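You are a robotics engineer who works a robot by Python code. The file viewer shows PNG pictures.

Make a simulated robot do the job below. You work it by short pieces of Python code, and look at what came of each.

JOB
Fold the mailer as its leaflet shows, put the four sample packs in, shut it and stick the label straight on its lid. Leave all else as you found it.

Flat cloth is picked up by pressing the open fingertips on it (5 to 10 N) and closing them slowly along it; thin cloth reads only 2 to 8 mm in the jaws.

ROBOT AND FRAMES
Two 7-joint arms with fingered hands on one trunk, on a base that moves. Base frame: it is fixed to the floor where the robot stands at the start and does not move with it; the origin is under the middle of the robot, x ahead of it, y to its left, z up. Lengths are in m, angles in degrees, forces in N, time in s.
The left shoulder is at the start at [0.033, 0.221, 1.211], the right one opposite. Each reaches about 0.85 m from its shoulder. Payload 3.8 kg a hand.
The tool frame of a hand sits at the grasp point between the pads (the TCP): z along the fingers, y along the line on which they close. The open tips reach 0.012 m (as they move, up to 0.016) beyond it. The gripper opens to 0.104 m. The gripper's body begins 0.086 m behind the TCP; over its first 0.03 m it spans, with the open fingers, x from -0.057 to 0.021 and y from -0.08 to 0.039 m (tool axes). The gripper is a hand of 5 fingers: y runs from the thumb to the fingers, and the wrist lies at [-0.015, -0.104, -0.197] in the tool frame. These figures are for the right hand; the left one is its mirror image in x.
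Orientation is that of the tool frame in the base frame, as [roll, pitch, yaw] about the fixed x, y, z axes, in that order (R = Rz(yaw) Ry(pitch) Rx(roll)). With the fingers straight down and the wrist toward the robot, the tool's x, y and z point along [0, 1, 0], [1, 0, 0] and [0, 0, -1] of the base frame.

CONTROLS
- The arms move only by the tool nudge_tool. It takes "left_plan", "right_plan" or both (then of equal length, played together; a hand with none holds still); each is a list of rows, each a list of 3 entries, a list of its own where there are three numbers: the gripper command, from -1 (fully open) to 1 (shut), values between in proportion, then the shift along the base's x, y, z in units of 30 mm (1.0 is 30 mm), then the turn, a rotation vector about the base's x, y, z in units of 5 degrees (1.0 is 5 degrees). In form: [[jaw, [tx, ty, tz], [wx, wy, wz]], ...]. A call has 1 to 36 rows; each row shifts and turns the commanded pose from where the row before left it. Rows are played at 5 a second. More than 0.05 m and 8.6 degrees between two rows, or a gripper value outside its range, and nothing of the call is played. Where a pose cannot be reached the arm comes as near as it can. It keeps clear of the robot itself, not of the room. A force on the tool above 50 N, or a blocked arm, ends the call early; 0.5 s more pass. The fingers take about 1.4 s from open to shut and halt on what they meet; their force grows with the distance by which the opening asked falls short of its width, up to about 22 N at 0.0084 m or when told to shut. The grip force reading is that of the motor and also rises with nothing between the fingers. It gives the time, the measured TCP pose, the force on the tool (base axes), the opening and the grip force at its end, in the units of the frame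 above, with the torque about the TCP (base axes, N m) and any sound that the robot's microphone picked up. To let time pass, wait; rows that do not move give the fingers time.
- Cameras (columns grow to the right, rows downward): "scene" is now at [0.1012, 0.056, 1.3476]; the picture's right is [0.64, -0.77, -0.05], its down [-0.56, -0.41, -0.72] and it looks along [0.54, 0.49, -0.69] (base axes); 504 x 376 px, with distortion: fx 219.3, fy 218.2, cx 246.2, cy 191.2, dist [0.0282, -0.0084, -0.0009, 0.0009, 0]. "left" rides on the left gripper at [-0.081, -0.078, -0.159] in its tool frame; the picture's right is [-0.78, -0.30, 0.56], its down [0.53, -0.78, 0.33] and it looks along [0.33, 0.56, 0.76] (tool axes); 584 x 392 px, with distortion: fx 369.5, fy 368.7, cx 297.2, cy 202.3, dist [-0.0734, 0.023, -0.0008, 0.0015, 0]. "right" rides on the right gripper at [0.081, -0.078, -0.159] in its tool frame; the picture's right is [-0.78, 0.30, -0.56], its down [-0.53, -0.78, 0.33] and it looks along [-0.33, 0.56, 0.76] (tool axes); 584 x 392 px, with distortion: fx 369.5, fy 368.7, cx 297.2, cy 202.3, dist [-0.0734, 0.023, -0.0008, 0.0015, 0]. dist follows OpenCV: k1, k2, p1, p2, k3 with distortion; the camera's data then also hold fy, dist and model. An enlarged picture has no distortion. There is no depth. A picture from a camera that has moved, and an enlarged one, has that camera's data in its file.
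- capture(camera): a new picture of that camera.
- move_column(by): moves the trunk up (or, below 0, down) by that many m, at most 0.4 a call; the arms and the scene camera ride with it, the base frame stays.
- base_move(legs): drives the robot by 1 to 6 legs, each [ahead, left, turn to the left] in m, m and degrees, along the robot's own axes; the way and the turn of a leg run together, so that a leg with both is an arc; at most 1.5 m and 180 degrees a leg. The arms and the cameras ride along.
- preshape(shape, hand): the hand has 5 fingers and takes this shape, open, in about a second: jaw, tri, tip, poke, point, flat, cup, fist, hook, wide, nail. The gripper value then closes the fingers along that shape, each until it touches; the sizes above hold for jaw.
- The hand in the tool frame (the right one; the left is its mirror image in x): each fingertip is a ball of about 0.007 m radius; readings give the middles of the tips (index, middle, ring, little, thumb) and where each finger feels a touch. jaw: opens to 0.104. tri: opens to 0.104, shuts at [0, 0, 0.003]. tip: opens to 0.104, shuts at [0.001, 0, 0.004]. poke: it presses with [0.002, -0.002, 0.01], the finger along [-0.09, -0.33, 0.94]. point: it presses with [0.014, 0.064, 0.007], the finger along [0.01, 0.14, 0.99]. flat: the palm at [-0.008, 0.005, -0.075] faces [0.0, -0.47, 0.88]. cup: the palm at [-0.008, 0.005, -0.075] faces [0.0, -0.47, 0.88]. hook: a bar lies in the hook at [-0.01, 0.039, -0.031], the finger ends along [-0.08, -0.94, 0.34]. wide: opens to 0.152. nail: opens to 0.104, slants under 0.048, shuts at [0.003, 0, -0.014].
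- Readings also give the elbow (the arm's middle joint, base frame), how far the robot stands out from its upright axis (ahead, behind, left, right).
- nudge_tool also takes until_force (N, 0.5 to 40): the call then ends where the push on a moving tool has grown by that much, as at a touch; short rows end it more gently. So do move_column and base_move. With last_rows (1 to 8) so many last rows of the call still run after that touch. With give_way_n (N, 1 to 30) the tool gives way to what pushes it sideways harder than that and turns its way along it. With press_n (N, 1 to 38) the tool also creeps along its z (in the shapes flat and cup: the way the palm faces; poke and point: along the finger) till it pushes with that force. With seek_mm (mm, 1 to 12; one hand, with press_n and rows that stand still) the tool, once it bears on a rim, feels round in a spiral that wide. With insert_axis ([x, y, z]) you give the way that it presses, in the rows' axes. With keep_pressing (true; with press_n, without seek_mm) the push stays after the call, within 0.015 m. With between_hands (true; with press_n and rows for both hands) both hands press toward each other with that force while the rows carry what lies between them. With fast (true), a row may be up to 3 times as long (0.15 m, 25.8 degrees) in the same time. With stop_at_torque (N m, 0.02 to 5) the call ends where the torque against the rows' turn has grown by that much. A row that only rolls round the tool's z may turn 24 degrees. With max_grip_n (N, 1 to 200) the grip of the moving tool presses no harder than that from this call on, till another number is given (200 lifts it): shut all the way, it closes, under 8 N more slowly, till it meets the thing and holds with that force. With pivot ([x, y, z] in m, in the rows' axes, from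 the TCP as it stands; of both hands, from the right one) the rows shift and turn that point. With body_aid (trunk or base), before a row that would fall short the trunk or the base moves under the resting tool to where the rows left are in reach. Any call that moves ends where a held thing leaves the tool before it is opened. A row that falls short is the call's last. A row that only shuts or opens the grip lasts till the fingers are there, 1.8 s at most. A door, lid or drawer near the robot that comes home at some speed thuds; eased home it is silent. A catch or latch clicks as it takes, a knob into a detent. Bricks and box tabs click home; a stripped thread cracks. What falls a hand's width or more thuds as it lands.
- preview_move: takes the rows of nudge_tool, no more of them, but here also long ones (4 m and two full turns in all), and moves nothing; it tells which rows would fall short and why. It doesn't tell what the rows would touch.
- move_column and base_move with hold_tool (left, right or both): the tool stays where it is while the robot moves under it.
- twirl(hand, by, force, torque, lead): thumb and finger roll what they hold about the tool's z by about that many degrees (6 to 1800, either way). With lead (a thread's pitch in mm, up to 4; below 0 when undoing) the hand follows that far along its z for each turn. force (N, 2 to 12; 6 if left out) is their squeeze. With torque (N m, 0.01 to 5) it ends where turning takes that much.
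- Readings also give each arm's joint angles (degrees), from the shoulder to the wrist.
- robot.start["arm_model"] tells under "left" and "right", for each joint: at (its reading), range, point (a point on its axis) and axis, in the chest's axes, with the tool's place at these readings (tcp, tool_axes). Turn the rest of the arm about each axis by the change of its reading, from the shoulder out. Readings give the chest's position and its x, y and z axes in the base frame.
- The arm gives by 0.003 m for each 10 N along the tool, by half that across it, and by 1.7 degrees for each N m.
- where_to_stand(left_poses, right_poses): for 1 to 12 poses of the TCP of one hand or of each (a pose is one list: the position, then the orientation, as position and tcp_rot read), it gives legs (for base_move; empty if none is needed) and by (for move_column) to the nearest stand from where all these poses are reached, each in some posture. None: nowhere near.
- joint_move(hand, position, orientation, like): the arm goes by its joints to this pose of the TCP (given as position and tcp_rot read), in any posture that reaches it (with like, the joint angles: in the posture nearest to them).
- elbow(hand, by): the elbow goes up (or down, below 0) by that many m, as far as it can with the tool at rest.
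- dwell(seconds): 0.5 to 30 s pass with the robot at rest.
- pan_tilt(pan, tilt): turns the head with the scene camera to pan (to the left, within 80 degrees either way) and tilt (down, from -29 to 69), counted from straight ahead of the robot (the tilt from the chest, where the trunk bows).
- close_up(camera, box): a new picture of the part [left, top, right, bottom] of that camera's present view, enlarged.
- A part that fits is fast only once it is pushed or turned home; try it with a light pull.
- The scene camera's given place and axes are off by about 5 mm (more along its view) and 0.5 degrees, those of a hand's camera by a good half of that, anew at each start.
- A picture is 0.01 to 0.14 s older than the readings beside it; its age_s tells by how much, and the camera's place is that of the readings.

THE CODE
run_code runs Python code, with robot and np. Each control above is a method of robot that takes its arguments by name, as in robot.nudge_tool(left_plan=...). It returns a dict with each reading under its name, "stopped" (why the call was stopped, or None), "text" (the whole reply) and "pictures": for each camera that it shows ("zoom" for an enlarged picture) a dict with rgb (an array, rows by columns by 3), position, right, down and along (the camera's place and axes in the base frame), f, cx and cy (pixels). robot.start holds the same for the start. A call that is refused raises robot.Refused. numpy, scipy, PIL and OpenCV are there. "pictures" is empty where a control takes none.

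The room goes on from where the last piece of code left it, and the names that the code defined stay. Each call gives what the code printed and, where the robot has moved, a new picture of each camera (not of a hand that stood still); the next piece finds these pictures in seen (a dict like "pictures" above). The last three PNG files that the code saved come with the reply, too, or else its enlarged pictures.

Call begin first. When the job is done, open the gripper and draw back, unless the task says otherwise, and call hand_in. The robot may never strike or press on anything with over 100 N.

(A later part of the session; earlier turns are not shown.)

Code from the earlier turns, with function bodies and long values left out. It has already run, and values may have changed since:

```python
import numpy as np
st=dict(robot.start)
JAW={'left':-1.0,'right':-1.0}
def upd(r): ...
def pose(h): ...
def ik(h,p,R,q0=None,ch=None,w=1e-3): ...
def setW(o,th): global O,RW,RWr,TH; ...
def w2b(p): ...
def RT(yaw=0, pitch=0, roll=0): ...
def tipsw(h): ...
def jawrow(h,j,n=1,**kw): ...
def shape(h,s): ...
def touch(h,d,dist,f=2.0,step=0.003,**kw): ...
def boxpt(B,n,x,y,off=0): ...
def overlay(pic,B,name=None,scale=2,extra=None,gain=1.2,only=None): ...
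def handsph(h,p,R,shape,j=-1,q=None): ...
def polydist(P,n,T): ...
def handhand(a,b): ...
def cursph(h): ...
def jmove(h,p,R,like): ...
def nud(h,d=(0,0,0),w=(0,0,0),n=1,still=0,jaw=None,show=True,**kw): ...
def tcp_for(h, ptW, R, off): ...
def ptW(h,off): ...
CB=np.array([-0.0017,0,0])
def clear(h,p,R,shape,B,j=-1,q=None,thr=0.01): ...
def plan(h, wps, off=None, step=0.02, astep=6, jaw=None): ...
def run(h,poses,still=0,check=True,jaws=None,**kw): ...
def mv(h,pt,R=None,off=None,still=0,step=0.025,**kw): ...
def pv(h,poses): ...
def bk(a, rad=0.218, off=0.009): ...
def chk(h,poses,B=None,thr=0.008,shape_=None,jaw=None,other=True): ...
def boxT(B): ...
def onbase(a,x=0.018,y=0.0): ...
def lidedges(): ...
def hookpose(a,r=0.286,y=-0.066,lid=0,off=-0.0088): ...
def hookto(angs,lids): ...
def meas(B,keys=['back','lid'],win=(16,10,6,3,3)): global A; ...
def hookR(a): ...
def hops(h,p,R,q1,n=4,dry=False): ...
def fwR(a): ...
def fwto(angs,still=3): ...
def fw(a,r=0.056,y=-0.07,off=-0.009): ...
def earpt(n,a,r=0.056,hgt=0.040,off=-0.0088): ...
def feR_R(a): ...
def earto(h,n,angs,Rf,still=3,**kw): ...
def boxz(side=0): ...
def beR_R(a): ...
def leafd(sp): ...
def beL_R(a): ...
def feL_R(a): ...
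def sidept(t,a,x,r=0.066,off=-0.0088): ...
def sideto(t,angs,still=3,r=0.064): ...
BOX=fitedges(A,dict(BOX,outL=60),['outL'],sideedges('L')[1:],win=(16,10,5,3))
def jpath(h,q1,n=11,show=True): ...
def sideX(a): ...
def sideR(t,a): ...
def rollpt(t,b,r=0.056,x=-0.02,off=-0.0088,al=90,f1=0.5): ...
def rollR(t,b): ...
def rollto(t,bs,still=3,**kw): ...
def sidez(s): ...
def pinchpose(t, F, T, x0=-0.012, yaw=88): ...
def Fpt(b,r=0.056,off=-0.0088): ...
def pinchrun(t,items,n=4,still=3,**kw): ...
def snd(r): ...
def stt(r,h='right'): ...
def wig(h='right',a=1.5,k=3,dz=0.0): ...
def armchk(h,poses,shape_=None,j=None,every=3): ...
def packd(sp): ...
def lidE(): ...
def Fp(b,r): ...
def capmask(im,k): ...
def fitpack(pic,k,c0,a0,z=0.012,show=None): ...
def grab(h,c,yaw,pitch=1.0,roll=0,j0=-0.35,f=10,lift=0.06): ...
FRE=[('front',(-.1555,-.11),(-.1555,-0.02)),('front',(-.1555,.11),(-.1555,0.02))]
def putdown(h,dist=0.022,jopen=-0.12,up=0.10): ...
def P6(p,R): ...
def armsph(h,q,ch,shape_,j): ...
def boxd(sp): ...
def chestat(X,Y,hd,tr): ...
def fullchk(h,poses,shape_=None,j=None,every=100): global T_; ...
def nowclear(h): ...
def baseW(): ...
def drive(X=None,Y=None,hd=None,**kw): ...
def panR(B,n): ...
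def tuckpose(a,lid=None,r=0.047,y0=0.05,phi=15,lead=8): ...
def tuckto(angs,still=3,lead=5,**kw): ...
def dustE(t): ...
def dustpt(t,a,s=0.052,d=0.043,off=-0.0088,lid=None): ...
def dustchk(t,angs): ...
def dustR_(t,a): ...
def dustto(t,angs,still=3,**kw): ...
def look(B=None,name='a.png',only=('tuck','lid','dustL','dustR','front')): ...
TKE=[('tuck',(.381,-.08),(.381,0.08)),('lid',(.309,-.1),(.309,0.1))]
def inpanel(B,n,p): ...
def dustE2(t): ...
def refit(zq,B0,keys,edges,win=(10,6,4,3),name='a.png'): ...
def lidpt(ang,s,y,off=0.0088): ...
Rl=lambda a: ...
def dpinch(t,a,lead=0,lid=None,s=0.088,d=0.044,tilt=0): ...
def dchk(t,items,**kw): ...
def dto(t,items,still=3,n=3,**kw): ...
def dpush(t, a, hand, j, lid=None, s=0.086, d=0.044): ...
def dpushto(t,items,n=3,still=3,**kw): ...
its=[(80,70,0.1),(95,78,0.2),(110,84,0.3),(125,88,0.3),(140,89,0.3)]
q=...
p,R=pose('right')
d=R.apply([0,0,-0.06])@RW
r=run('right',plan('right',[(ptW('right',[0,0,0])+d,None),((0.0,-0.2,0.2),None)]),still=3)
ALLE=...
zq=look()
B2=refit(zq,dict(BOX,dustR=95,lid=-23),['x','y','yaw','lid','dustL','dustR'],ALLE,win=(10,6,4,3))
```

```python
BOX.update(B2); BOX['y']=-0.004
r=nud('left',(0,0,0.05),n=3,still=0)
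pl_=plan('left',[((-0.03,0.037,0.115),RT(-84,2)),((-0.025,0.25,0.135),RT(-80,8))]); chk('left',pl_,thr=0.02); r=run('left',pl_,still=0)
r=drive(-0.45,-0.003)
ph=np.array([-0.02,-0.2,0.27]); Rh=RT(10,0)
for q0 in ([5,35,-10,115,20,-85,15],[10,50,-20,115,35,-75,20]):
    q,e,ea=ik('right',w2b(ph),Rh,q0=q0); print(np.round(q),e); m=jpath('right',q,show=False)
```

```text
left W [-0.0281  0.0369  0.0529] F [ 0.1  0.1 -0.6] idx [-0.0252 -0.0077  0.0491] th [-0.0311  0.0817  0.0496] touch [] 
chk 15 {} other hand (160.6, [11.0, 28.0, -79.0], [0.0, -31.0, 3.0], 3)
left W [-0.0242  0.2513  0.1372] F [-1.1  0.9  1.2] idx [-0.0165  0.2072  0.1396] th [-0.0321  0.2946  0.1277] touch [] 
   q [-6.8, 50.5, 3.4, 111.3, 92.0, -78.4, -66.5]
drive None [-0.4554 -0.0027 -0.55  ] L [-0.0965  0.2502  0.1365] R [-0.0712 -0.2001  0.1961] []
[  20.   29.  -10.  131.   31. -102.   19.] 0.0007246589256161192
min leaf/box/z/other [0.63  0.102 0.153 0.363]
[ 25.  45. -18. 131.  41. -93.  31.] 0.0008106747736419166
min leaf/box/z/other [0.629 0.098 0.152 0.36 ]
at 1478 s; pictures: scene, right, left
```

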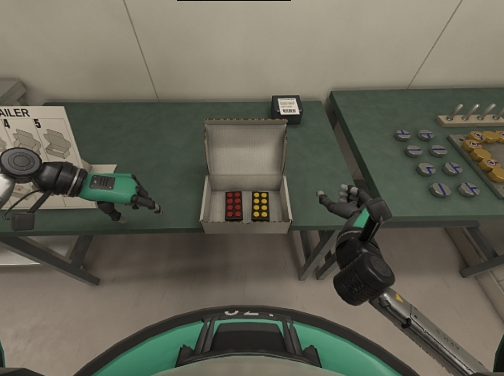

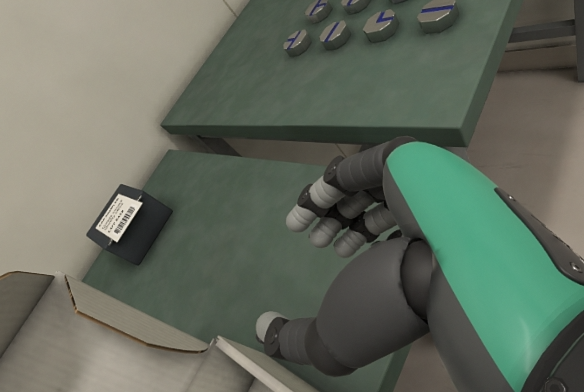

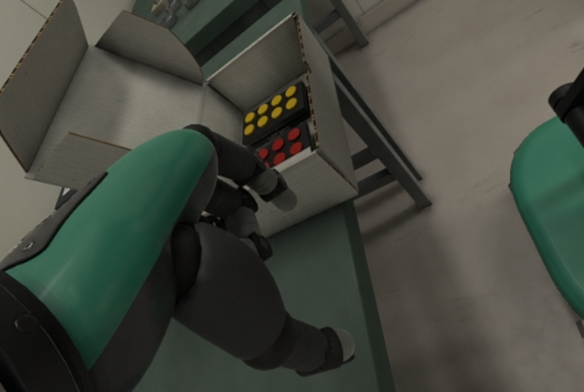

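```python
r=jmove('right',ph,Rh,q); r=jawrow('right',-1.0)
r=upd(robot.move_column(by=0.09,hold_tool='both')); print(r['stopped'],r['right_joint angles'],r['left_joint angles'])
r=shape('left','jaw'); r=jawrow('left',0.0); print(r['left_fingertips'])
def closepose(th,pitch,j=-1,s=0.135,y=-0.01,yaw=0):
    Bq=dict(BOX); Bq['lid']=th+90-BOX['back']
    pt=boxpt(Bq,'lid',0.156+s,y,-0.0088)+CB; R=RT(yaw+BOX['yaw'],pitch)
    return tcp_for('right',pt,R,[-0.011,(0.0666-0.0515*j)/2,0.004]),R,Bq
pS=np.array([0.012+BOX['x']+CB[0],BOX['y']+0.1245,0.091]); RS=RT(-90,12); OS=[0.011,0.0333,0.004]
tS=tcp_for('left',pS,RS,OS); qS,e,ea=ik('left',w2b(tS),RS); spS=handsph('left',tS,RS,'jaw',0,qS); print('left',tS,np.round(qS),round(e,1),leafd(armsph('left',qS,None,'jaw',0)),clear('left',tS,RS,'jaw',BOX,0,qS,0.015))
q=st['right_joint angles']
for th,pit in ((-32,-12),(-15,-10),(0,-8),(15,-4),(30,2),(45,10),(55,18)):
    p,R,Bq=closepose(th,pit); q,e,ea=ik('right',w2b(p),R,q0=q); T=boxT(Bq)
    lf={n:round(float((polydist(spS[0],n,T)-spS[1]).min()*1000),1) for n in ('lid','dustL','tuck')}
    print(th,p.round(3),np.round(q),round(e,1),clear('right',p,R,'jaw',Bq,-1,q,0.02),'hh',handhand(handsph('right',p,R,'jaw',-1,q),spS)[0],lf)
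```

```text
right W [-0.0203 -0.1998  0.27  ] q [26.5, 47.5, -19.7, 130.3, 42.8, -91.1, 32.8] None
None [14.8, 47.5, -24.3, 124.9, 33.5, -77.2, 31.9] [-5.6, 44.4, -5.2, 98.5, 87.0, -73.5, -77.4]
[[-0.0062, 0.0323, 0.004], [0.011, 0.0338, 0.0034], [0.0274, 0.0341, -0.0009], [0.0436, 0.0361, -0.0108], [-0.0004, -0.0331, 0.0036]]
left [0.0003 0.1539 0.088 ] [ 24.  24. -21.  64.  79. -79. -91.] 0.0 0.17 {'feL': (14.9, (-6, 33, 4)), 'beL': (10.4, (28, 34, 0)), 'outL': (1.1, (11, 33, 4)), 'strL': (-0.3, (11, 33, 4)), 'inL': (4.8, (11, 33, 4))}
-32 [ 0.102 -0.003  0.206] [ 46.   2. -44.  67.  16. -82.  39.] 0.0 {'lid': (-8.6, (6, 55, -7)), 'tuck': (-9.4, (6, 48, -27))} hh 132.1 {'lid': 43.4, 'dustL': 19.0, 'tuck': 115.0}
-15 [ 0.067 -0.003  0.222] [ 41.   6. -45.  82.  14. -88.  43.] 0.0 {'lid': (-9.2, (6, 53, -12)), 'tuck': (-9.4, (6, 51, -17))} hh 135.8 {'lid': 40.0, 'dustL': 12.4, 'tuck': 90.5}
0 [ 0.032 -0.003  0.228] [ 36.   9. -47.  93.  12. -91.  46.] 0.0 {'lid': (-6.2, (6, 53, -12)), 'tuck': (-5.3, (6, 51, -17))} hh 140.8 {'lid': 34.1, 'dustL': 6.3, 'tuck': 73.2}
15 [-0.004 -0.003  0.222] [ 30.  13. -50. 104.   6. -92.  51.] 0.0 {'lid': (-2.9, (6, 53, -12)), 'tuck': (-1.7, (6, 53, -12))} hh 129.8 {'lid': 25.6, 'dustL': 1.8, 'tuck': 58.0}
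30 [-0.039 -0.003  0.204] [ 24.  18. -55. 112.  -2. -88.  56.] 0.0 {'lid': (-1.5, (-11, 59, 4)), 'tuck': (1.1, (6, 53, -12))} hh 117.8 {'lid': 16.3, 'dustL': -0.4, 'tuck': 43.9}
45 [-0.068 -0.003  0.177] [ 18.  22. -62. 115. -16. -82.  64.] 0.0 {'lid': (-1.2, (-11, 59, 4)), 'tuck': (3.4, (6, 53, -12))} hh 109.8 {'lid': 5.2, 'dustL': -2.9, 'tuck': 35.7}
55 [-0.083 -0.003  0.152] [ 14.  25. -67. 114. -30. -77.  73.] 0.0 {'lid': (-1.0, (-11, 59, 4)), 'tuck': (4.2, (6, 53, -12))} hh 107.6 {'lid': -2.9, 'dustL': -4.0, 'tuck': 41.9}
at 1492 s; pictures: scene, right, left
```

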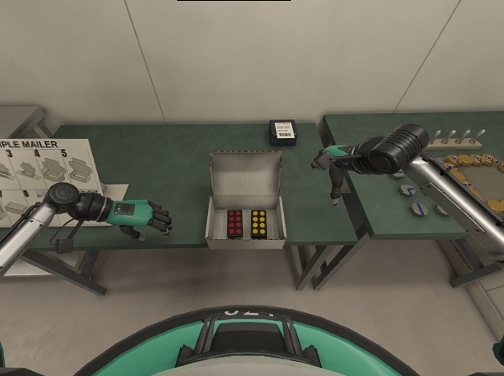

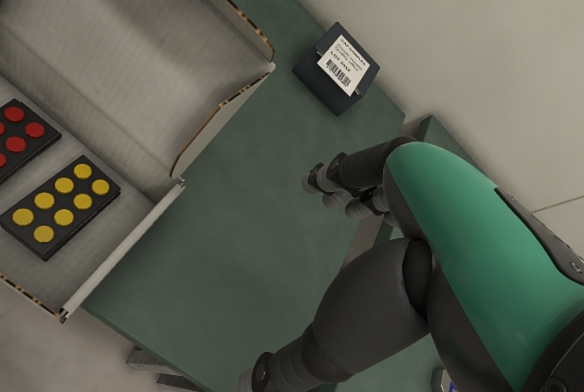

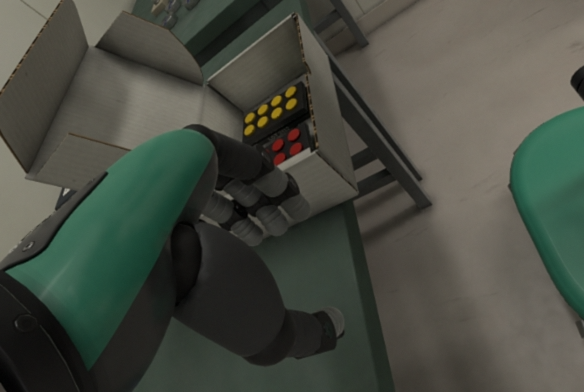

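```python
for j,pit in ((-0.5,16),(-0.8,12),(-0.5,22)):
    RS=RT(-90,pit,0); OS=[0.011,(0.0666-0.0515*j)/2,0.004]; tS=tcp_for('left',pS,RS,OS); qS,e,ea=ik('left',w2b(tS),RS); spS=handsph('left',tS,RS,'jaw',j,qS)
    out=[]
    for th in (30,45,55,70,90):
        T=boxT(dict(BOX,lid=th+2)); out.append(min(round(float((polydist(spS[0],n,T)-spS[1]).min()*1000),1) for n in ('lid','dustL','tuck')))
    print(j,pit,np.round(qS),round(e,1),out)
j=-0.6; RS=RT(-90,18); OS=[0.011,(0.0666-0.0515*j)/2,0.004]
pl_=plan('left',[(pS+[0,0.03,0.04],RS),(pS+[0,0.002,0.016],RS)],OS); chk('left',pl_,jaw=j,thr=0.012)
r=run('left',pl_,still=3,jaws=[j]*len(pl_)); print(tipsw('left'))
pl=robot.capture(camera='left')['pictures']['left']; overlay(pl,BOX,'b.png',only=['strL','outL','front','back','dustL'],gain=1.5,extra=tipsw('left')[:3])
zq=look(); B2=refit(zq,dict(BOX),['x','y','yaw','lid','dustL','dustR'],ALLE,win=(8,4,3))
```

```text
-0.5 16 [ 25.  23. -19.  58.  83. -81. -97.] 0.0 [5.4, 3.4, 2.0, 0.5, 7.5]
-0.8 12 [ 24.  25. -20.  62.  80. -80. -94.] 0.0 [5.5, 3.5, 2.1, 0.9, 7.4]
-0.5 22 [  26.   21.  -16.   51.   87.  -83. -104.] 0.0 [7.0, 5.1, 3.7, 2.2, 7.4]
chk 8 {} other hand (319.0, [11.0, 55.0, -38.0], [6.0, 59.0, 3.0], 7)
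left W [-0.0007  0.1695  0.0958] F [ 0.2 -1.1  0. ] idx [-0.0068  0.1225  0.1067] th [-0.0007  0.2159  0.0781] touch [] 
    left_mean force: [-0.36, -0.14, -0.04]
   q [24.4, 25.6, -19.9, 60.3, 87.0, -80.8, -97.1]
[[-0.0068  0.1225  0.1067]
 [ 0.011   0.123   0.1061]
 [ 0.0273  0.1228  0.1113]
 [ 0.041   0.1282  0.1253]
 [-0.0007  0.2159  0.0781]]
{'x': -0.0005, 'y': -0.0045, 'yaw': -0.4716, 'lid': -25.2237, 'dustL': 96.0912, 'dustR': 97.4339} n 158 med 0.46
at 1498 s; pictures: scene, left, b.png, a.png
```

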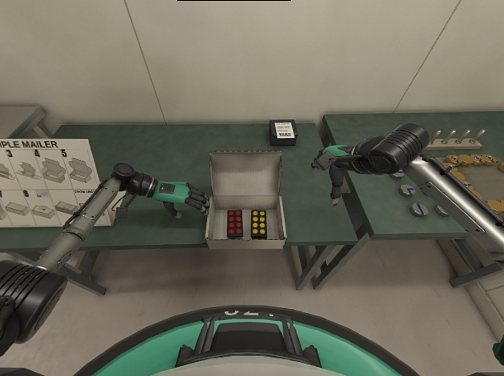

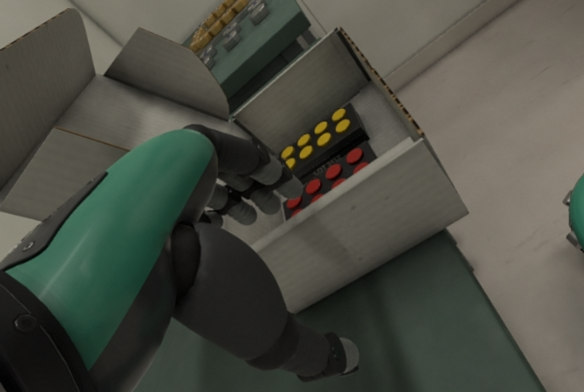

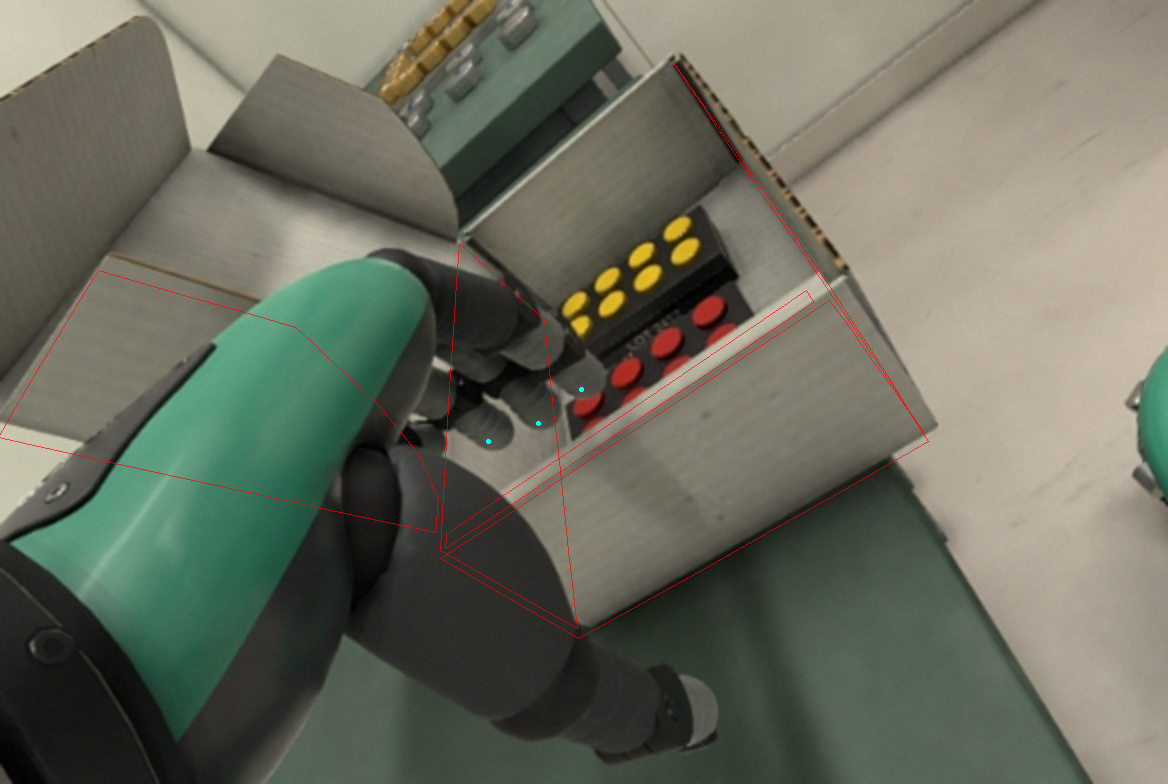

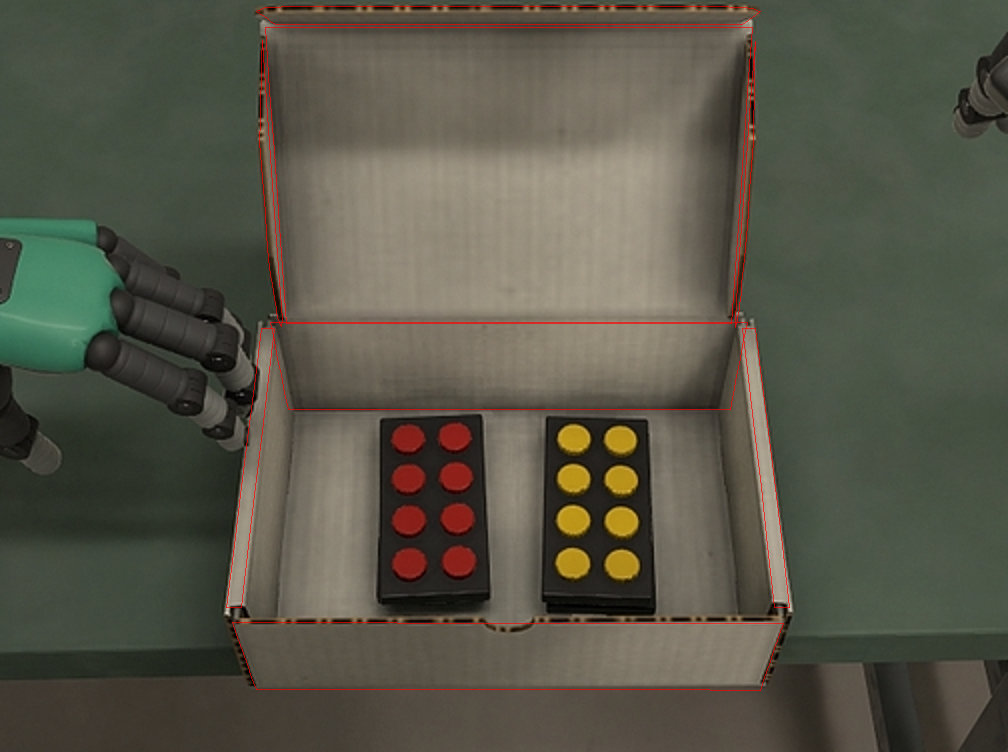

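```python
BOX.update(B2); BOX['y']=-0.004
r=nud('left',(0,-0.0038,-0.008),n=2,still=2); r=touch('left',(0,0,-1),0.014,f=3,step=0.002)
print(tipsw('left')[:3]); 
for i in range(4):
    r=nud('left',(0,0,-0.0012),n=1,still=3,show=False); F=np.array(r['left_mean force'])@RW; print(F.round(1),tipsw('left')[:2].tolist())
    if F[2]>11: break
print([None if t is None else ptW('left',t).round(4).tolist() for t in r['left_touch']])
p,R,Bq=closepose(-25,-10); p1=p+[0.028,0,0.0]
pr_=plan('right',[((0.06,-0.1,0.31),RT(3,-5)),(p1+[0,0,0.10],R),(p1,R)]); chk('right',pr_,thr=0.015); pv('right',pr_)
```

```text
left W [-0.0001  0.1672  0.0868] F [-0.9 -0.2 -0.1] idx [-0.0063  0.1202  0.0977] th [-0.0001  0.2136  0.069 ] touch [] 
    left_mean force: [0.06, 0.09, -0.18]
touch stopped in row 7 (left hand): the force on the tool changed by as much as was asked; the commanded pose now lies on the row's line, as far along as the tool got W [0.0005 0.1662 0.0773] F [0.1709 0.5751 1.8   ] tips [-0.0057  0.1193  0.0884]
[[-0.0057  0.1193  0.0884]
 [ 0.0119  0.1181  0.0883]
 [ 0.0284  0.1196  0.0931]]
[-0.   0.5  3.7] [[-0.005425164307779047, 0.11952136704068723, 0.08826976215430415], [0.012177210098789274, 0.11830435733702835, 0.08819694297970682]]
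[-0.5  0.4  4.1] [[-0.005259108250699471, 0.11968658866396281, 0.08825167288240066], [0.012341096148331553, 0.11843846561588632, 0.08818100486142122]]
[0.3 0.1 6.1] [[-0.005100349240822063, 0.11951544157652386, 0.08761877142137098], [0.012501620023057465, 0.11829688088991575, 0.08749312156465416]]
[-0.7  0.2  6.2] [[-0.005107485056665949, 0.11953833238137353, 0.08767151174105914], [0.012492492366084077, 0.1182882994263649, 0.08758088983376588]]
[None, [0.0093, 0.1149, 0.0805], None, None, None]
chk 18 {'lid': (10.6, (6, 51, -17), 17), 'tuck': (0.5, (7, -39, -60), 17)} other hand (147.7, [0.0, -60.0, 2.0], [11.0, 55.0, -38.0], 17)
18 every row is in reach
at 1509 s; pictures: scene, left
```

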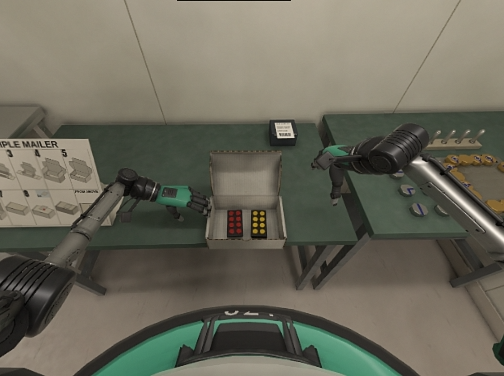

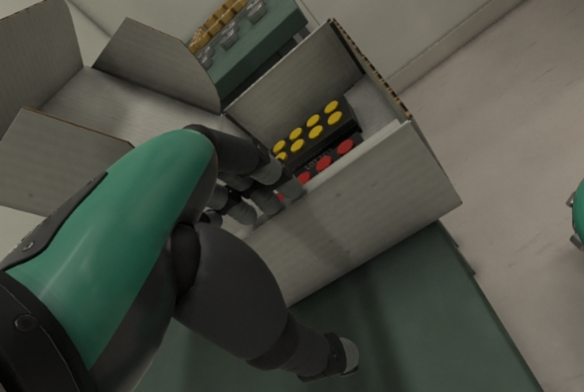

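```python
r=nud('left',(0,0,-0.0035),n=2,still=3,show=False); print(np.array(r['left_mean force'])@RW,tipsw('left')[:2],[None if t is None else ptW('left',t).round(4).tolist() for t in r['left_touch']])
p,R,Bq=closepose(-25,-14); p1=p+[0.024,0,0.006]
pr_=plan('right',[((0.06,-0.1,0.31),RT(3,-5)),(p1+[0,0,0.09],R),(p1,R)]); chk('right',pr_,thr=0.015); pv('right',pr_)
r=run('right',pr_,still=2); print(np.array(r['left_contact_force'])@RW)
zq=look(BOX)
```

```text
[-0.9904  1.8278 12.15  ] [[-0.0052  0.119   0.0869]
 [ 0.0122  0.1183  0.0877]] [None, [0.0094, 0.1149, 0.0809], None, None, None]
chk 18 {'lid': (8.8, (6, 53, -12), 17), 'tuck': (4.7, (6, -42, -50), 17)} other hand (155.9, [0.0, -60.0, 2.0], [11.0, 55.0, -38.0], 17)
18 every row is in reach
right W [ 0.113  -0.0028  0.222 ] F [ 0.2 -0.5 -0.6] idx [0.1697 0.0028 0.2046] th [ 0.0555 -0.0017  0.2356] touch [] 
    right_mean force: [0.02, 0.14, -0.16]
   q [52.3, 2.2, -48.0, 62.5, 23.1, -82.1, 40.2]
[-2.2386  2.6474 12.7   ]
at 1520 s; pictures: scene, right, a.png
```

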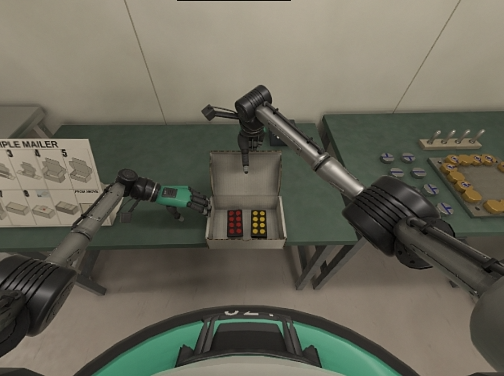

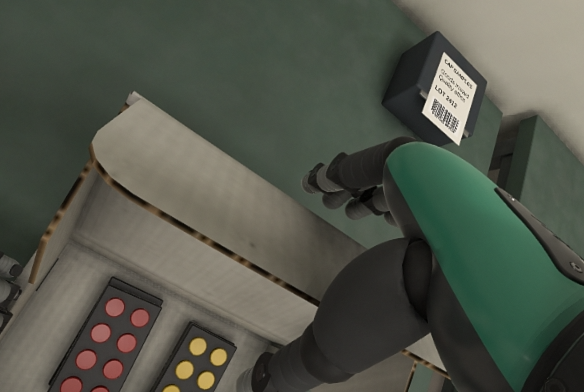

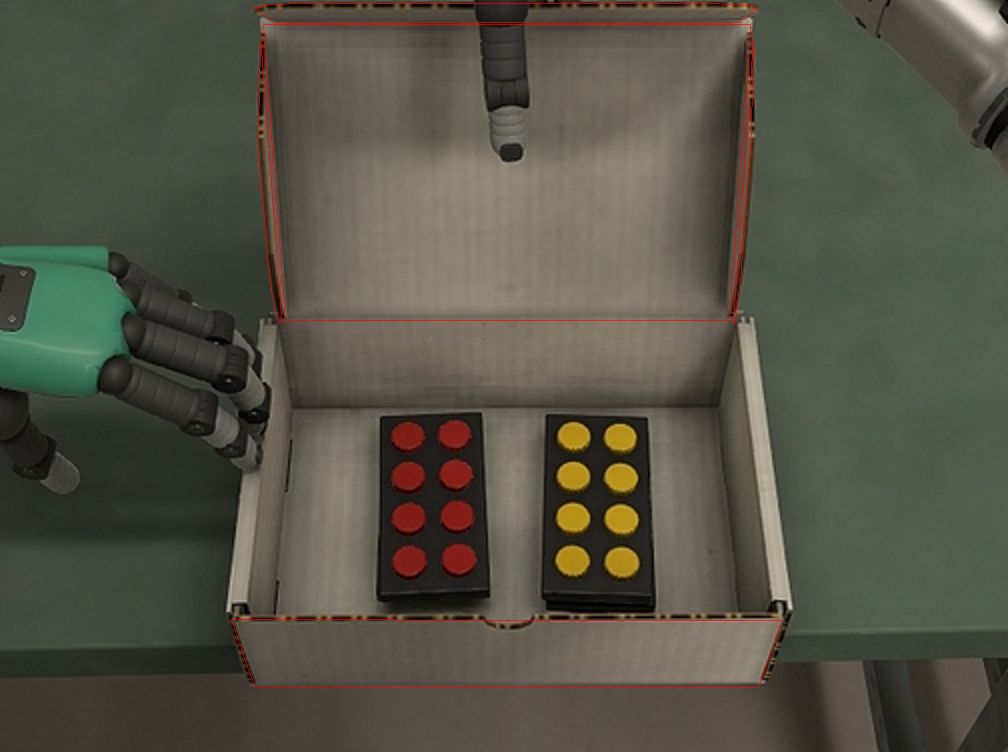

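```python
PIT=lambda th: np.interp(th,[-25,-15,0,15,30,45,55],[-14,-12,-8,-4,2,10,18])
def closeto(ths,still=3,n=3,**kw):
    r=run('right',plan('right',[closepose(th,PIT(th),**kw)[:2]+(n,) for th in ths]),still=still); print('   left F',np.array(r['left_contact_force'])@RW,snd(r)); return r
r=closeto([-25,-18,-10],still=1); r=closeto([-2,5],still=2); r=closeto([11,17],still=2); r=closeto([22],still=2)
zq=look(dict(BOX,lid=27))
```

```text
right W [ 0.0541 -0.004   0.2274] F [1.8 0.2 0.1] idx [0.1109 0.001  0.2137] th [-0.0041 -0.0026  0.2376] touch [[0.1018, 0.0028, 0.2319], None, None, None, None] 
   q [43.6, 10.1, -50.9, 85.1, 19.7, -88.6, 48.4]
   left F [-2.8083  0.7302 12.6   ] []
right W [ 0.0192 -0.0035  0.2252] F [1.3 0.5 0. ] idx [0.069  0.0018 0.2135] th [-0.0396 -0.0021  0.2316] touch [[0.0641, 0.0018, 0.2145], None, None, None, None] 
    right_mean force: [1.16, 0.17, -0.55]
   q [38.4, 13.9, -53.1, 96.5, 14.8, -90.5, 53.0]
   left F [-1.7177  1.2407 12.2   ] []
right W [-0.0104 -0.0026  0.2217] F [ 1.8 -0.5  0.3] idx [0.0386 0.0026 0.2143] th [-0.0694 -0.0014  0.2242] touch [[0.0341, 0.0031, 0.2123], None, None, None, None] 
    right_mean force: [0.99, -0.43, 0.1]
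   q [34.8, 17.6, -56.6, 105.0, 10.3, -90.7, 57.7]
   left F [-0.9613  1.3289 13.4   ] []
right W [-0.0232 -0.0016  0.2135] F [ 1.5 -0.6  1.6] idx [0.026  0.0036 0.208 ] th [-0.0823 -0.0004  0.2137] touch [[0.0222, 0.0048, 0.2058], None, None, None, None] 
    right_mean force: [1.06, -0.01, 1.09]
   q [32.6, 19.1, -58.2, 108.0, 6.9, -89.7, 59.9]
   left F [-1.9511  2.5619 13.4   ] []
at 1531 s; pictures: scene, right, a.png
```

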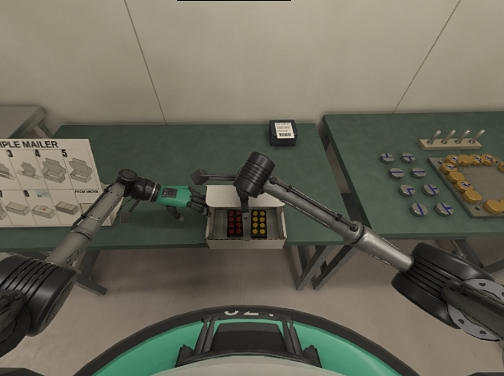

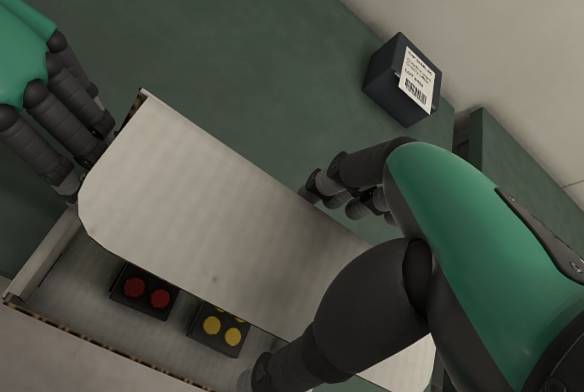

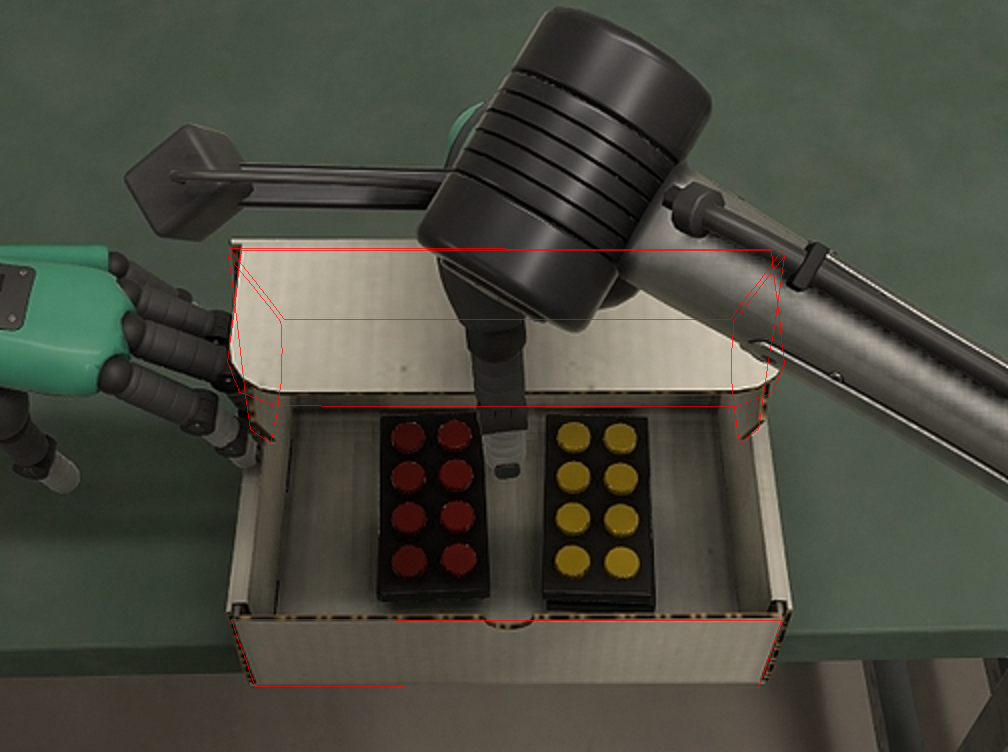

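```python
r=closeto([28,34],still=2); r=closeto([40,46],still=2)
if np.linalg.norm(r['right_mean force'])<4: r=closeto([52],still=3)
zq=look(dict(BOX,lid=54))
pl=robot.capture(camera='left')['pictures']['left']; overlay(pl,dict(BOX,lid=54),'b.png',only=['tuck','front','dustL','lid'],gain=1.5)
```

```text
right W [-0.0494 -0.0035  0.1968] F [ 2.9  0.4 -0.1] idx [0.0014 0.0019 0.1948] th [-0.1083 -0.002   0.1923] touch [[-0.0036, 0.0016, 0.1927], None, None, None, None] 
    right_mean force: [2.04, 1.1, -0.04]
   q [27.9, 22.1, -62.0, 113.1, -1.3, -87.8, 64.5]
   left F [-1.0933  0.5335 12.5   ] []
right W [-0.0708 -0.0015  0.1755] F [ 1.3 -0.1  0.1] idx [-0.0209  0.0029  0.1795] th [-0.1287 -0.0001  0.1638] touch [[-0.0265, 0.0028, 0.1758], None, None, None, None] 
    right_mean force: [2.17, -0.66, 0.62]
   q [23.4, 24.5, -67.8, 115.1, -14.1, -84.2, 70.7]
   left F [-1.2127  2.2382 12.7   ] []
right W [-0.0804 -0.0021  0.1606] F [ 2.  -0.9  0.1] idx [-0.0319  0.0036  0.1695] th [-0.1371 -0.0009  0.1437] touch [[-0.0365, 0.003, 0.1651], None, None, None, None] 
    right_mean force: [1.84, 0.61, 0.69]
   q [20.5, 26.2, -71.3, 114.7, -23.2, -80.5, 75.8]
   left F [-2.0546  1.8624 11.5   ] []
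at 1541 s; pictures: scene, right, a.png, b.png
```

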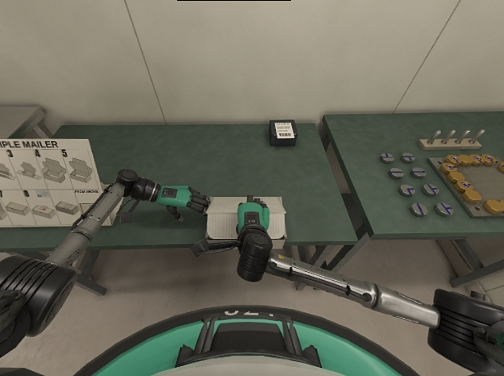

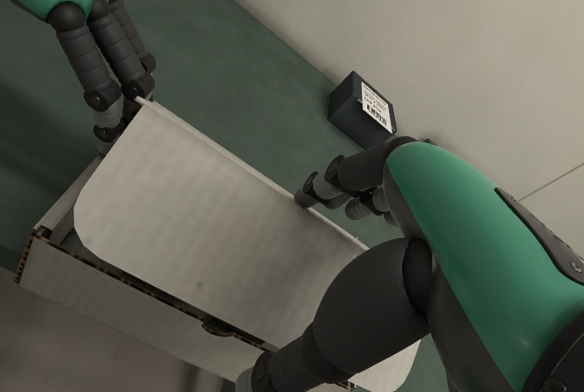

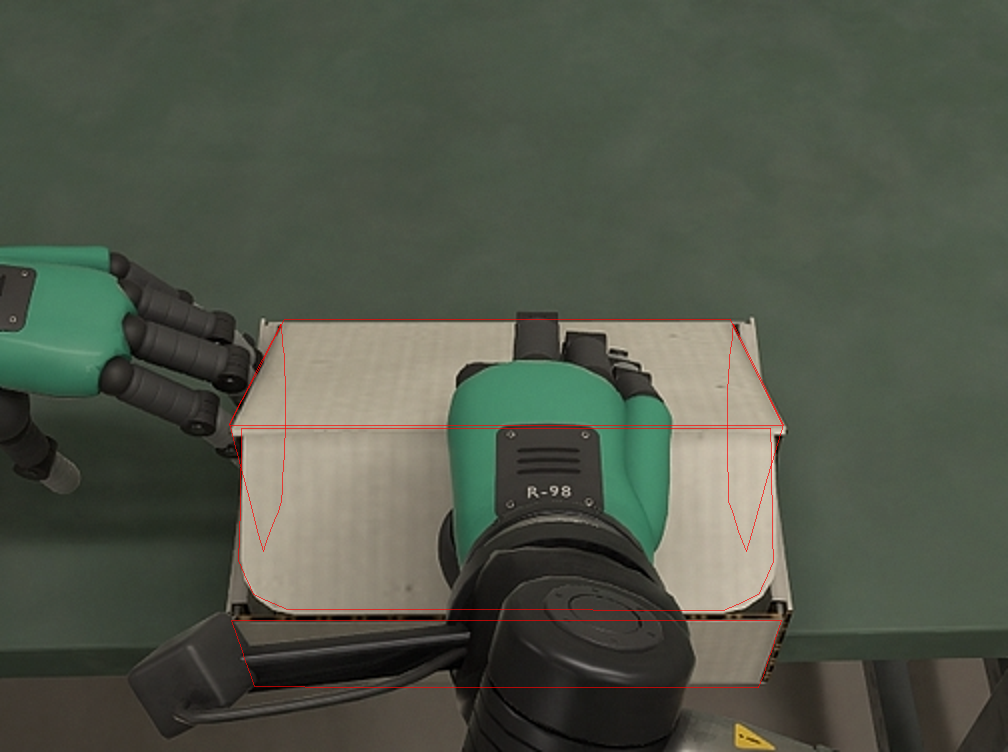

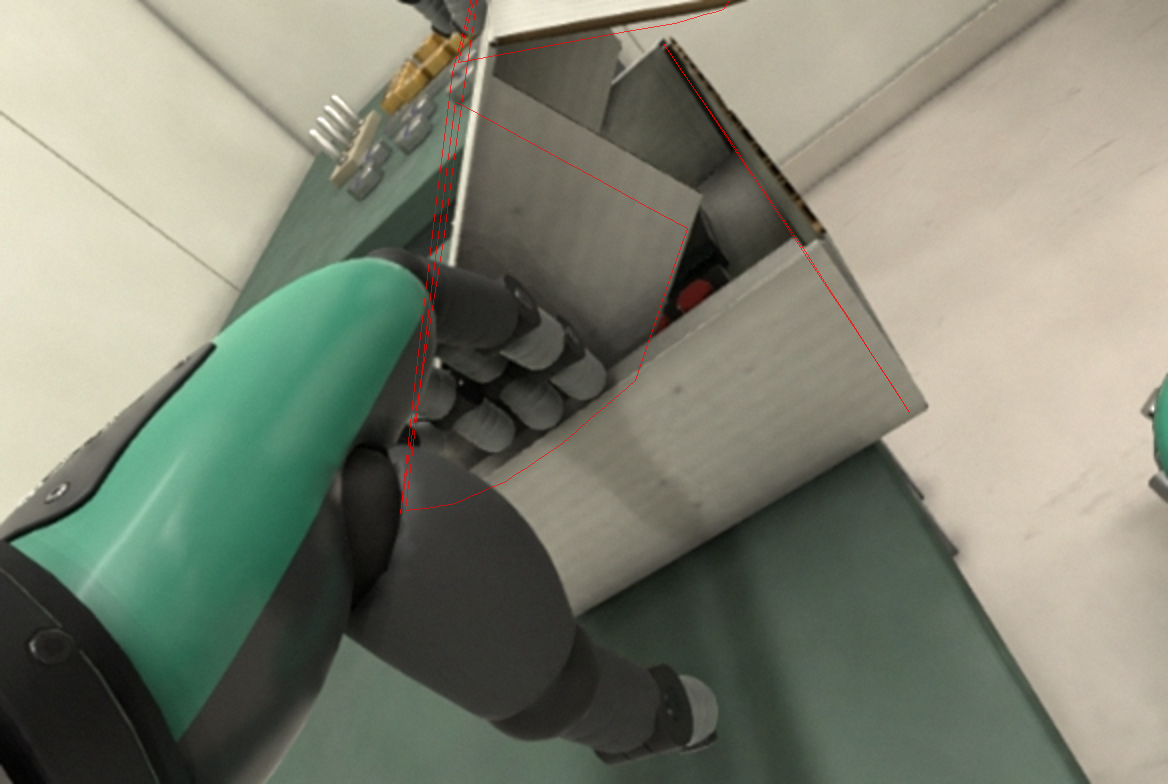

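```python
def tuckgrip(th,a,s=0.133,r=0.05,y=-0.01,dT=(0,0)):
    Bq=dict(BOX); Bq['lid']=th+90-BOX['back']; Bq['tuck']=a
    F=boxpt(Bq,'lid',0.156+s,y,-0.0085)+CB; T=boxpt(Bq,'tuck',0.309+r,y,-0.0082)+CB+[dT[0],0,dT[1]]
    d=np.hypot(F[0]-T[0],F[2]-T[2]); pit=np.degrees(np.arctan2(F[2]-T[2],F[0]-T[0])); R=RT(BOX['yaw'],pit)
    tip=boxpt(Bq,'tuck',0.381,y,-0.0015)+CB
    return tcp_for('right',(F+T)/2,R,[-0.011,-0.0007,0.003]),R,float(np.clip((0.0666-d)/0.0515,-1,1)),Bq,pit,T,tip
q=st['right_joint angles']; spS=cursph('left')
for th,a,rr in ((53,60,0.05),(53,70,0.05),(53,85,0.05),(54,97,0.05),(56,105,0.05),(61,105,0.05),(66,105,0.05),(70,104,0.04)):
    p,R,j,Bq,pit,T,tip=tuckgrip(th,a,r=rr); q,e,ea=ik('right',w2b(p),R,q0=q)
    print(th,a,p.round(3),'pit',round(pit),'j',round(j,2),'T',T[[0,2]].round(4),'tip',tip[[0,2]].round(4),np.round(q),clear('right',p,R,'jaw',Bq,j,q,0.008))
print(boxpt(BOX,'front',-0.1555,0,0.0015)+CB)
```

```text
53 60 [-0.058 -0.003  0.168] pit 5 j -0.11 T [-0.0945  0.162 ] tip [-0.1121  0.1472] [ 25.  23. -65. 111.  -6. -84.  67.] {'lid': (-1.8, (-11, 36, 4)), 'tuck': (-0.1, (0, -37, 2))}
53 70 [-0.057 -0.003  0.164] pit 12 j -0.08 T [-0.0919  0.1535] tip [-0.1067  0.1359] [ 23.  24. -68. 112. -16. -80.  72.] {'lid': (-1.7, (-11, 35, 4)), 'tuck': (0.1, (0, -36, 2))}
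53 85 [-0.054 -0.003  0.158] pit 23 j -0.03 T [-0.0853  0.1419] tip [-0.0951  0.1211] [ 21.  26. -73. 110. -31. -76.  80.] {'lid': (-1.5, (-11, 34, 4)), 'tuck': (0.4, (0, -35, 2))}
54 97 [-0.053 -0.003  0.152] pit 33 j 0.03 T [-0.079   0.1314] tip [-0.0838  0.1089] [ 20.  26. -77. 106. -45. -74.  89.] {'lid': (-1.3, (-11, 32, 4)), 'tuck': (0.6, (0, -33, 3))}
56 105 [-0.052 -0.003  0.145] pit 41 j 0.07 T [-0.0748  0.1219] tip [-0.0756  0.0989] [ 20.  25. -81. 100. -56. -75.  97.] {'lid': (-1.1, (-11, 31, 4)), 'tuck': (0.7, (0, -32, 3))}
61 105 [-0.057 -0.003  0.134] pit 46 j 0.07 T [-0.0778  0.1085] tip [-0.0766  0.0855] [ 19.  24. -84.  95. -64. -76. 104.] {'lid': (-1.0, (-11, 31, 4)), 'tuck': (0.7, (0, -32, 3))}
66 105 [-0.062 -0.003  0.122] pit 51 j 0.07 T [-0.0796  0.0949] tip [-0.0765  0.0721] [ 19.  22. -86.  89. -70. -78. 110.] {'front': (6.0, (0, -32, 3)), 'lid': (-0.9, (-11, 31, 4)), 'tuck': (0.8, (0, -32, 3))}
70 104 [-0.064 -0.002  0.117] pit 49 j 0.23 T [-0.0801  0.0941] tip [-0.0768  0.0615] [ 19.  22. -86.  90. -69. -78. 109.] {'front': (5.1, (0, -28, 3)), 'lid': (-0.9, (-11, 27, 4)), 'tuck': (0.7, (0, -28, 3))}
[-0.0829 -0.0033  0.08  ]
at 1541 s; pictures: none, as the robot has not moved
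```

```python
def tgto(items,n=4,still=3,**kw):
    wps=[];jaws=[]; j0=JAW['right']
    for it in items:
        p,R,j,*_=tuckgrip(*it,**kw); wps.append((p,R,n))
        k=max(1,min(n,int(abs(j-j0)*0.0515/0.0035)))
        jaws+=[j0+(j-j0)*np.ceil((i+1)*k/n)/k for i in range(n)]; j0=j
    r=run('right',plan('right',wps),jaws=[float(j) for j in jaws],still=still); stt(r); print('   left F',np.array(r['left_contact_force'])@RW); return r
def sidelook(B=None,name='b.png'):
    z=robot.close_up(camera='left',box=[230,0,470,161])['pictures']['zoom']; overlay(z,B,name,only=['tuck','front'],gain=1.6); return z
r=tgto([(53,60)],n=10,still=2)
r=tgto([(53,72),(53,85)],still=2)
r=tgto([(54,97),(55,104)],still=3)
z=sidelook(); zq=look(tuckgrip(55,104)[3])
```

```text
right W [-0.057  -0.0031  0.1682] F [0.2 0.  0.7] idx [-0.0065  0.0025  0.1679] th [-0.1011 -0.0032  0.1606] touch [[-0.0093, 0.0025, 0.1627], None, None, None, [-0.097, -0.0032, 0.1536]] 
    right_mean force: [0.19, -0.39, 0.62]
   q [25.8, 23.2, -65.1, 111.3, -5.6, -83.7, 67.5]
  open 0.0864 grip 4.6 F [0.2 0.  0.7] W [-0.057  -0.0031  0.1682] []
   left F [-0.8293  2.1242 13.1   ]
right W [-0.054  -0.0037  0.1573] F [-0.5 -0.   1.9] idx [-0.0166  0.002   0.1684] th [-0.0846 -0.0035  0.1416] touch [[-0.0188, 0.0026, 0.1642], [-0.0198, -0.0152, 0.164], None, None, [-0.0804, -0.0034, 0.1366]] 
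    right_mean force: [0.06, -0.05, 1.19]
   q [21.2, 25.7, -72.5, 110.2, -30.5, -76.3, 79.5]
  open 0.06 grip 5.0 F [-0.5 -0.   1.9] W [-0.054  -0.0037  0.1573] []
   left F [ 0.0751  0.6036 11.6   ]
right W [-0.0535 -0.0026  0.1488] F [-1.9  0.3  1.6] idx [-0.0253  0.0031  0.1667] th [-0.0752 -0.0022  0.1267] touch [None, [-0.0297, -0.014, 0.1611], None, None, [-0.0704, -0.0034, 0.1232]] 
    right_mean force: [-1.14, -0.45, 2.22]
   q [19.1, 25.3, -79.2, 102.4, -54.2, -74.1, 94.9]
  open 0.0492 grip 0.8 F [-1.9  0.3  1.6] W [-0.0535 -0.0026  0.1488] []
   left F [ 0.0438  1.5518 11.1   ]
at 1551 s; pictures: scene, right, b.png, a.png
```

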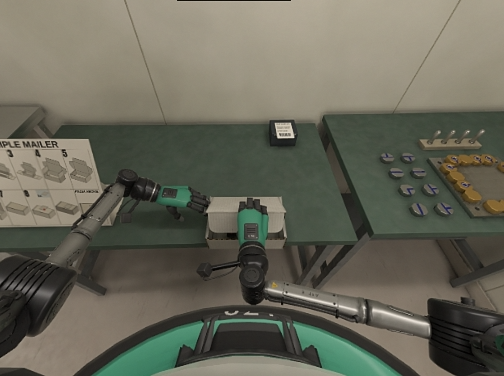

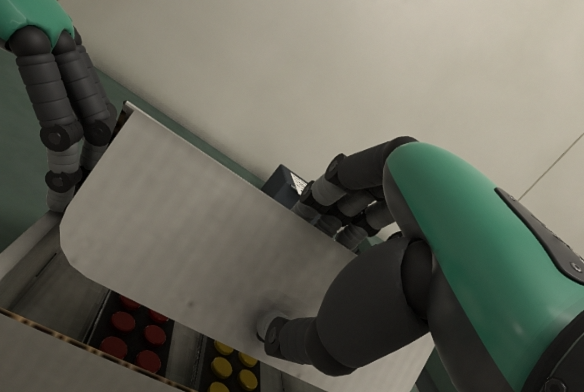

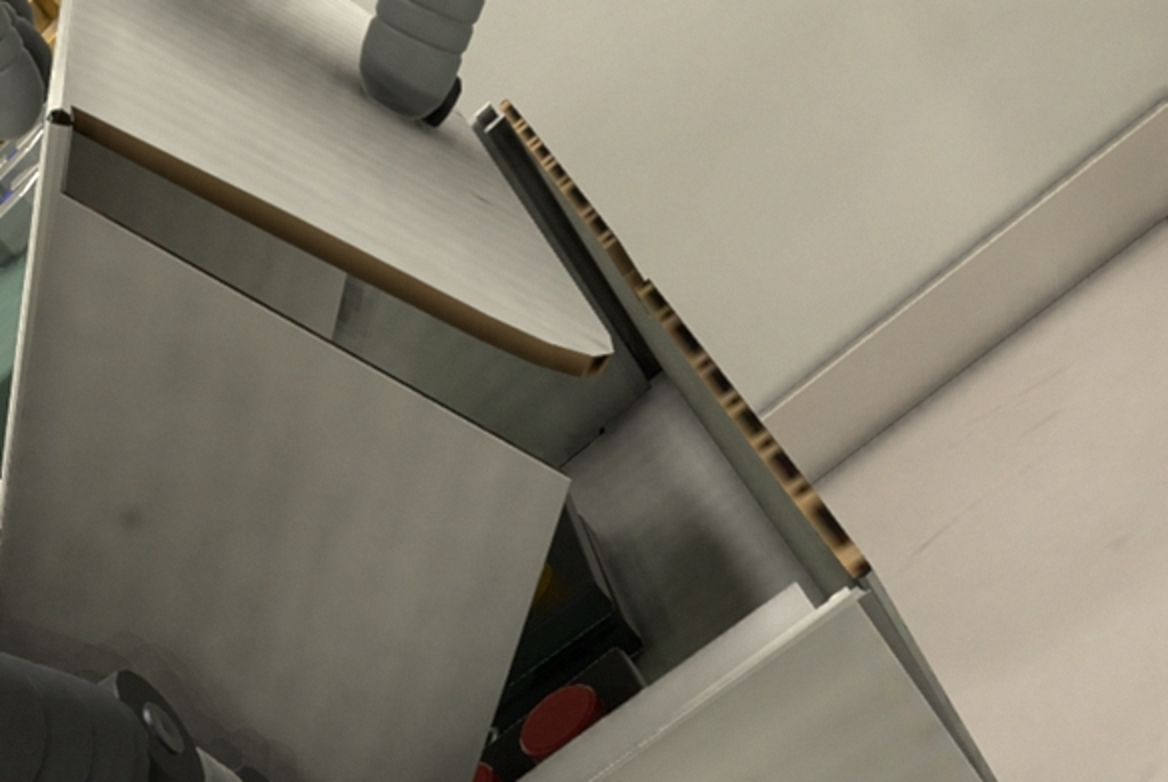

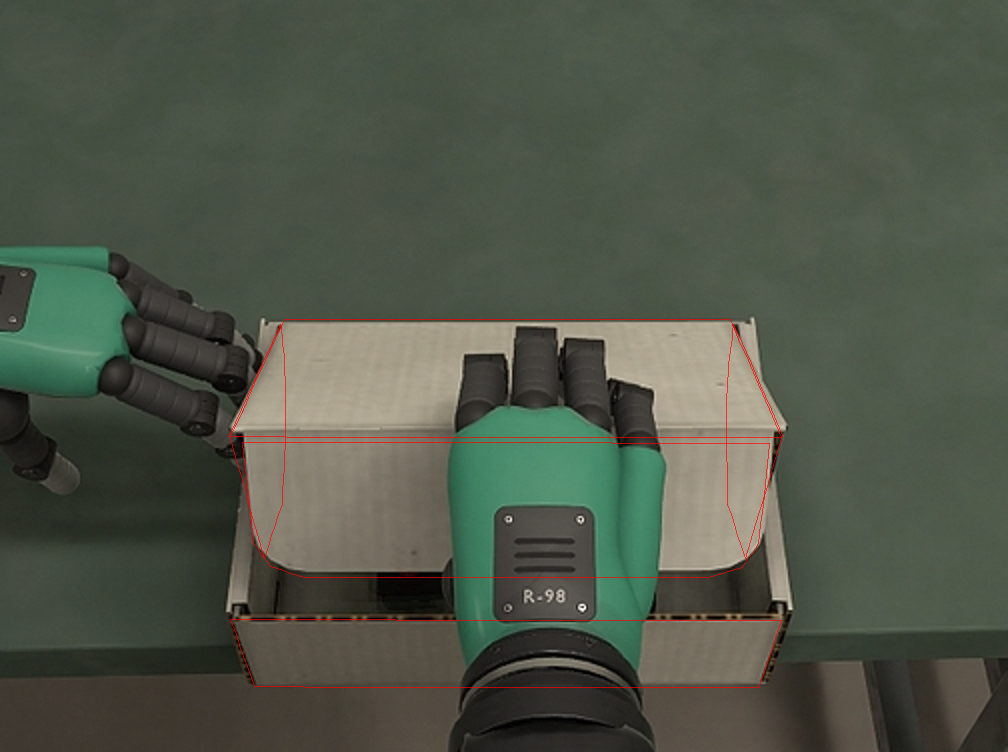

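```python
r=tgto([(58,104),(61,104)],n=3,still=2)
z=sidelook(); zq=look(tuckgrip(61,104)[3])
```

```text
right W [-0.0581 -0.0009  0.1363] F [-1.3 -0.5  4. ] idx [-0.0319  0.0049  0.157 ] th [-0.0767 -0.0019  0.1143] touch [None, [-0.035, -0.0117, 0.1525], None, None, [-0.0709, -0.0017, 0.1126]] 
    right_mean force: [-1.81, -2.13, 3.57]
   q [18.0, 23.8, -81.7, 96.3, -63.4, -74.8, 102.2]
  open 0.0489 grip 0.6 F [-1.3 -0.5  4. ] W [-0.0581 -0.0009  0.1363] []
   left F [ 0.212  3.171 13.   ]
at 1553 s; pictures: scene, right, b.png, a.png
```

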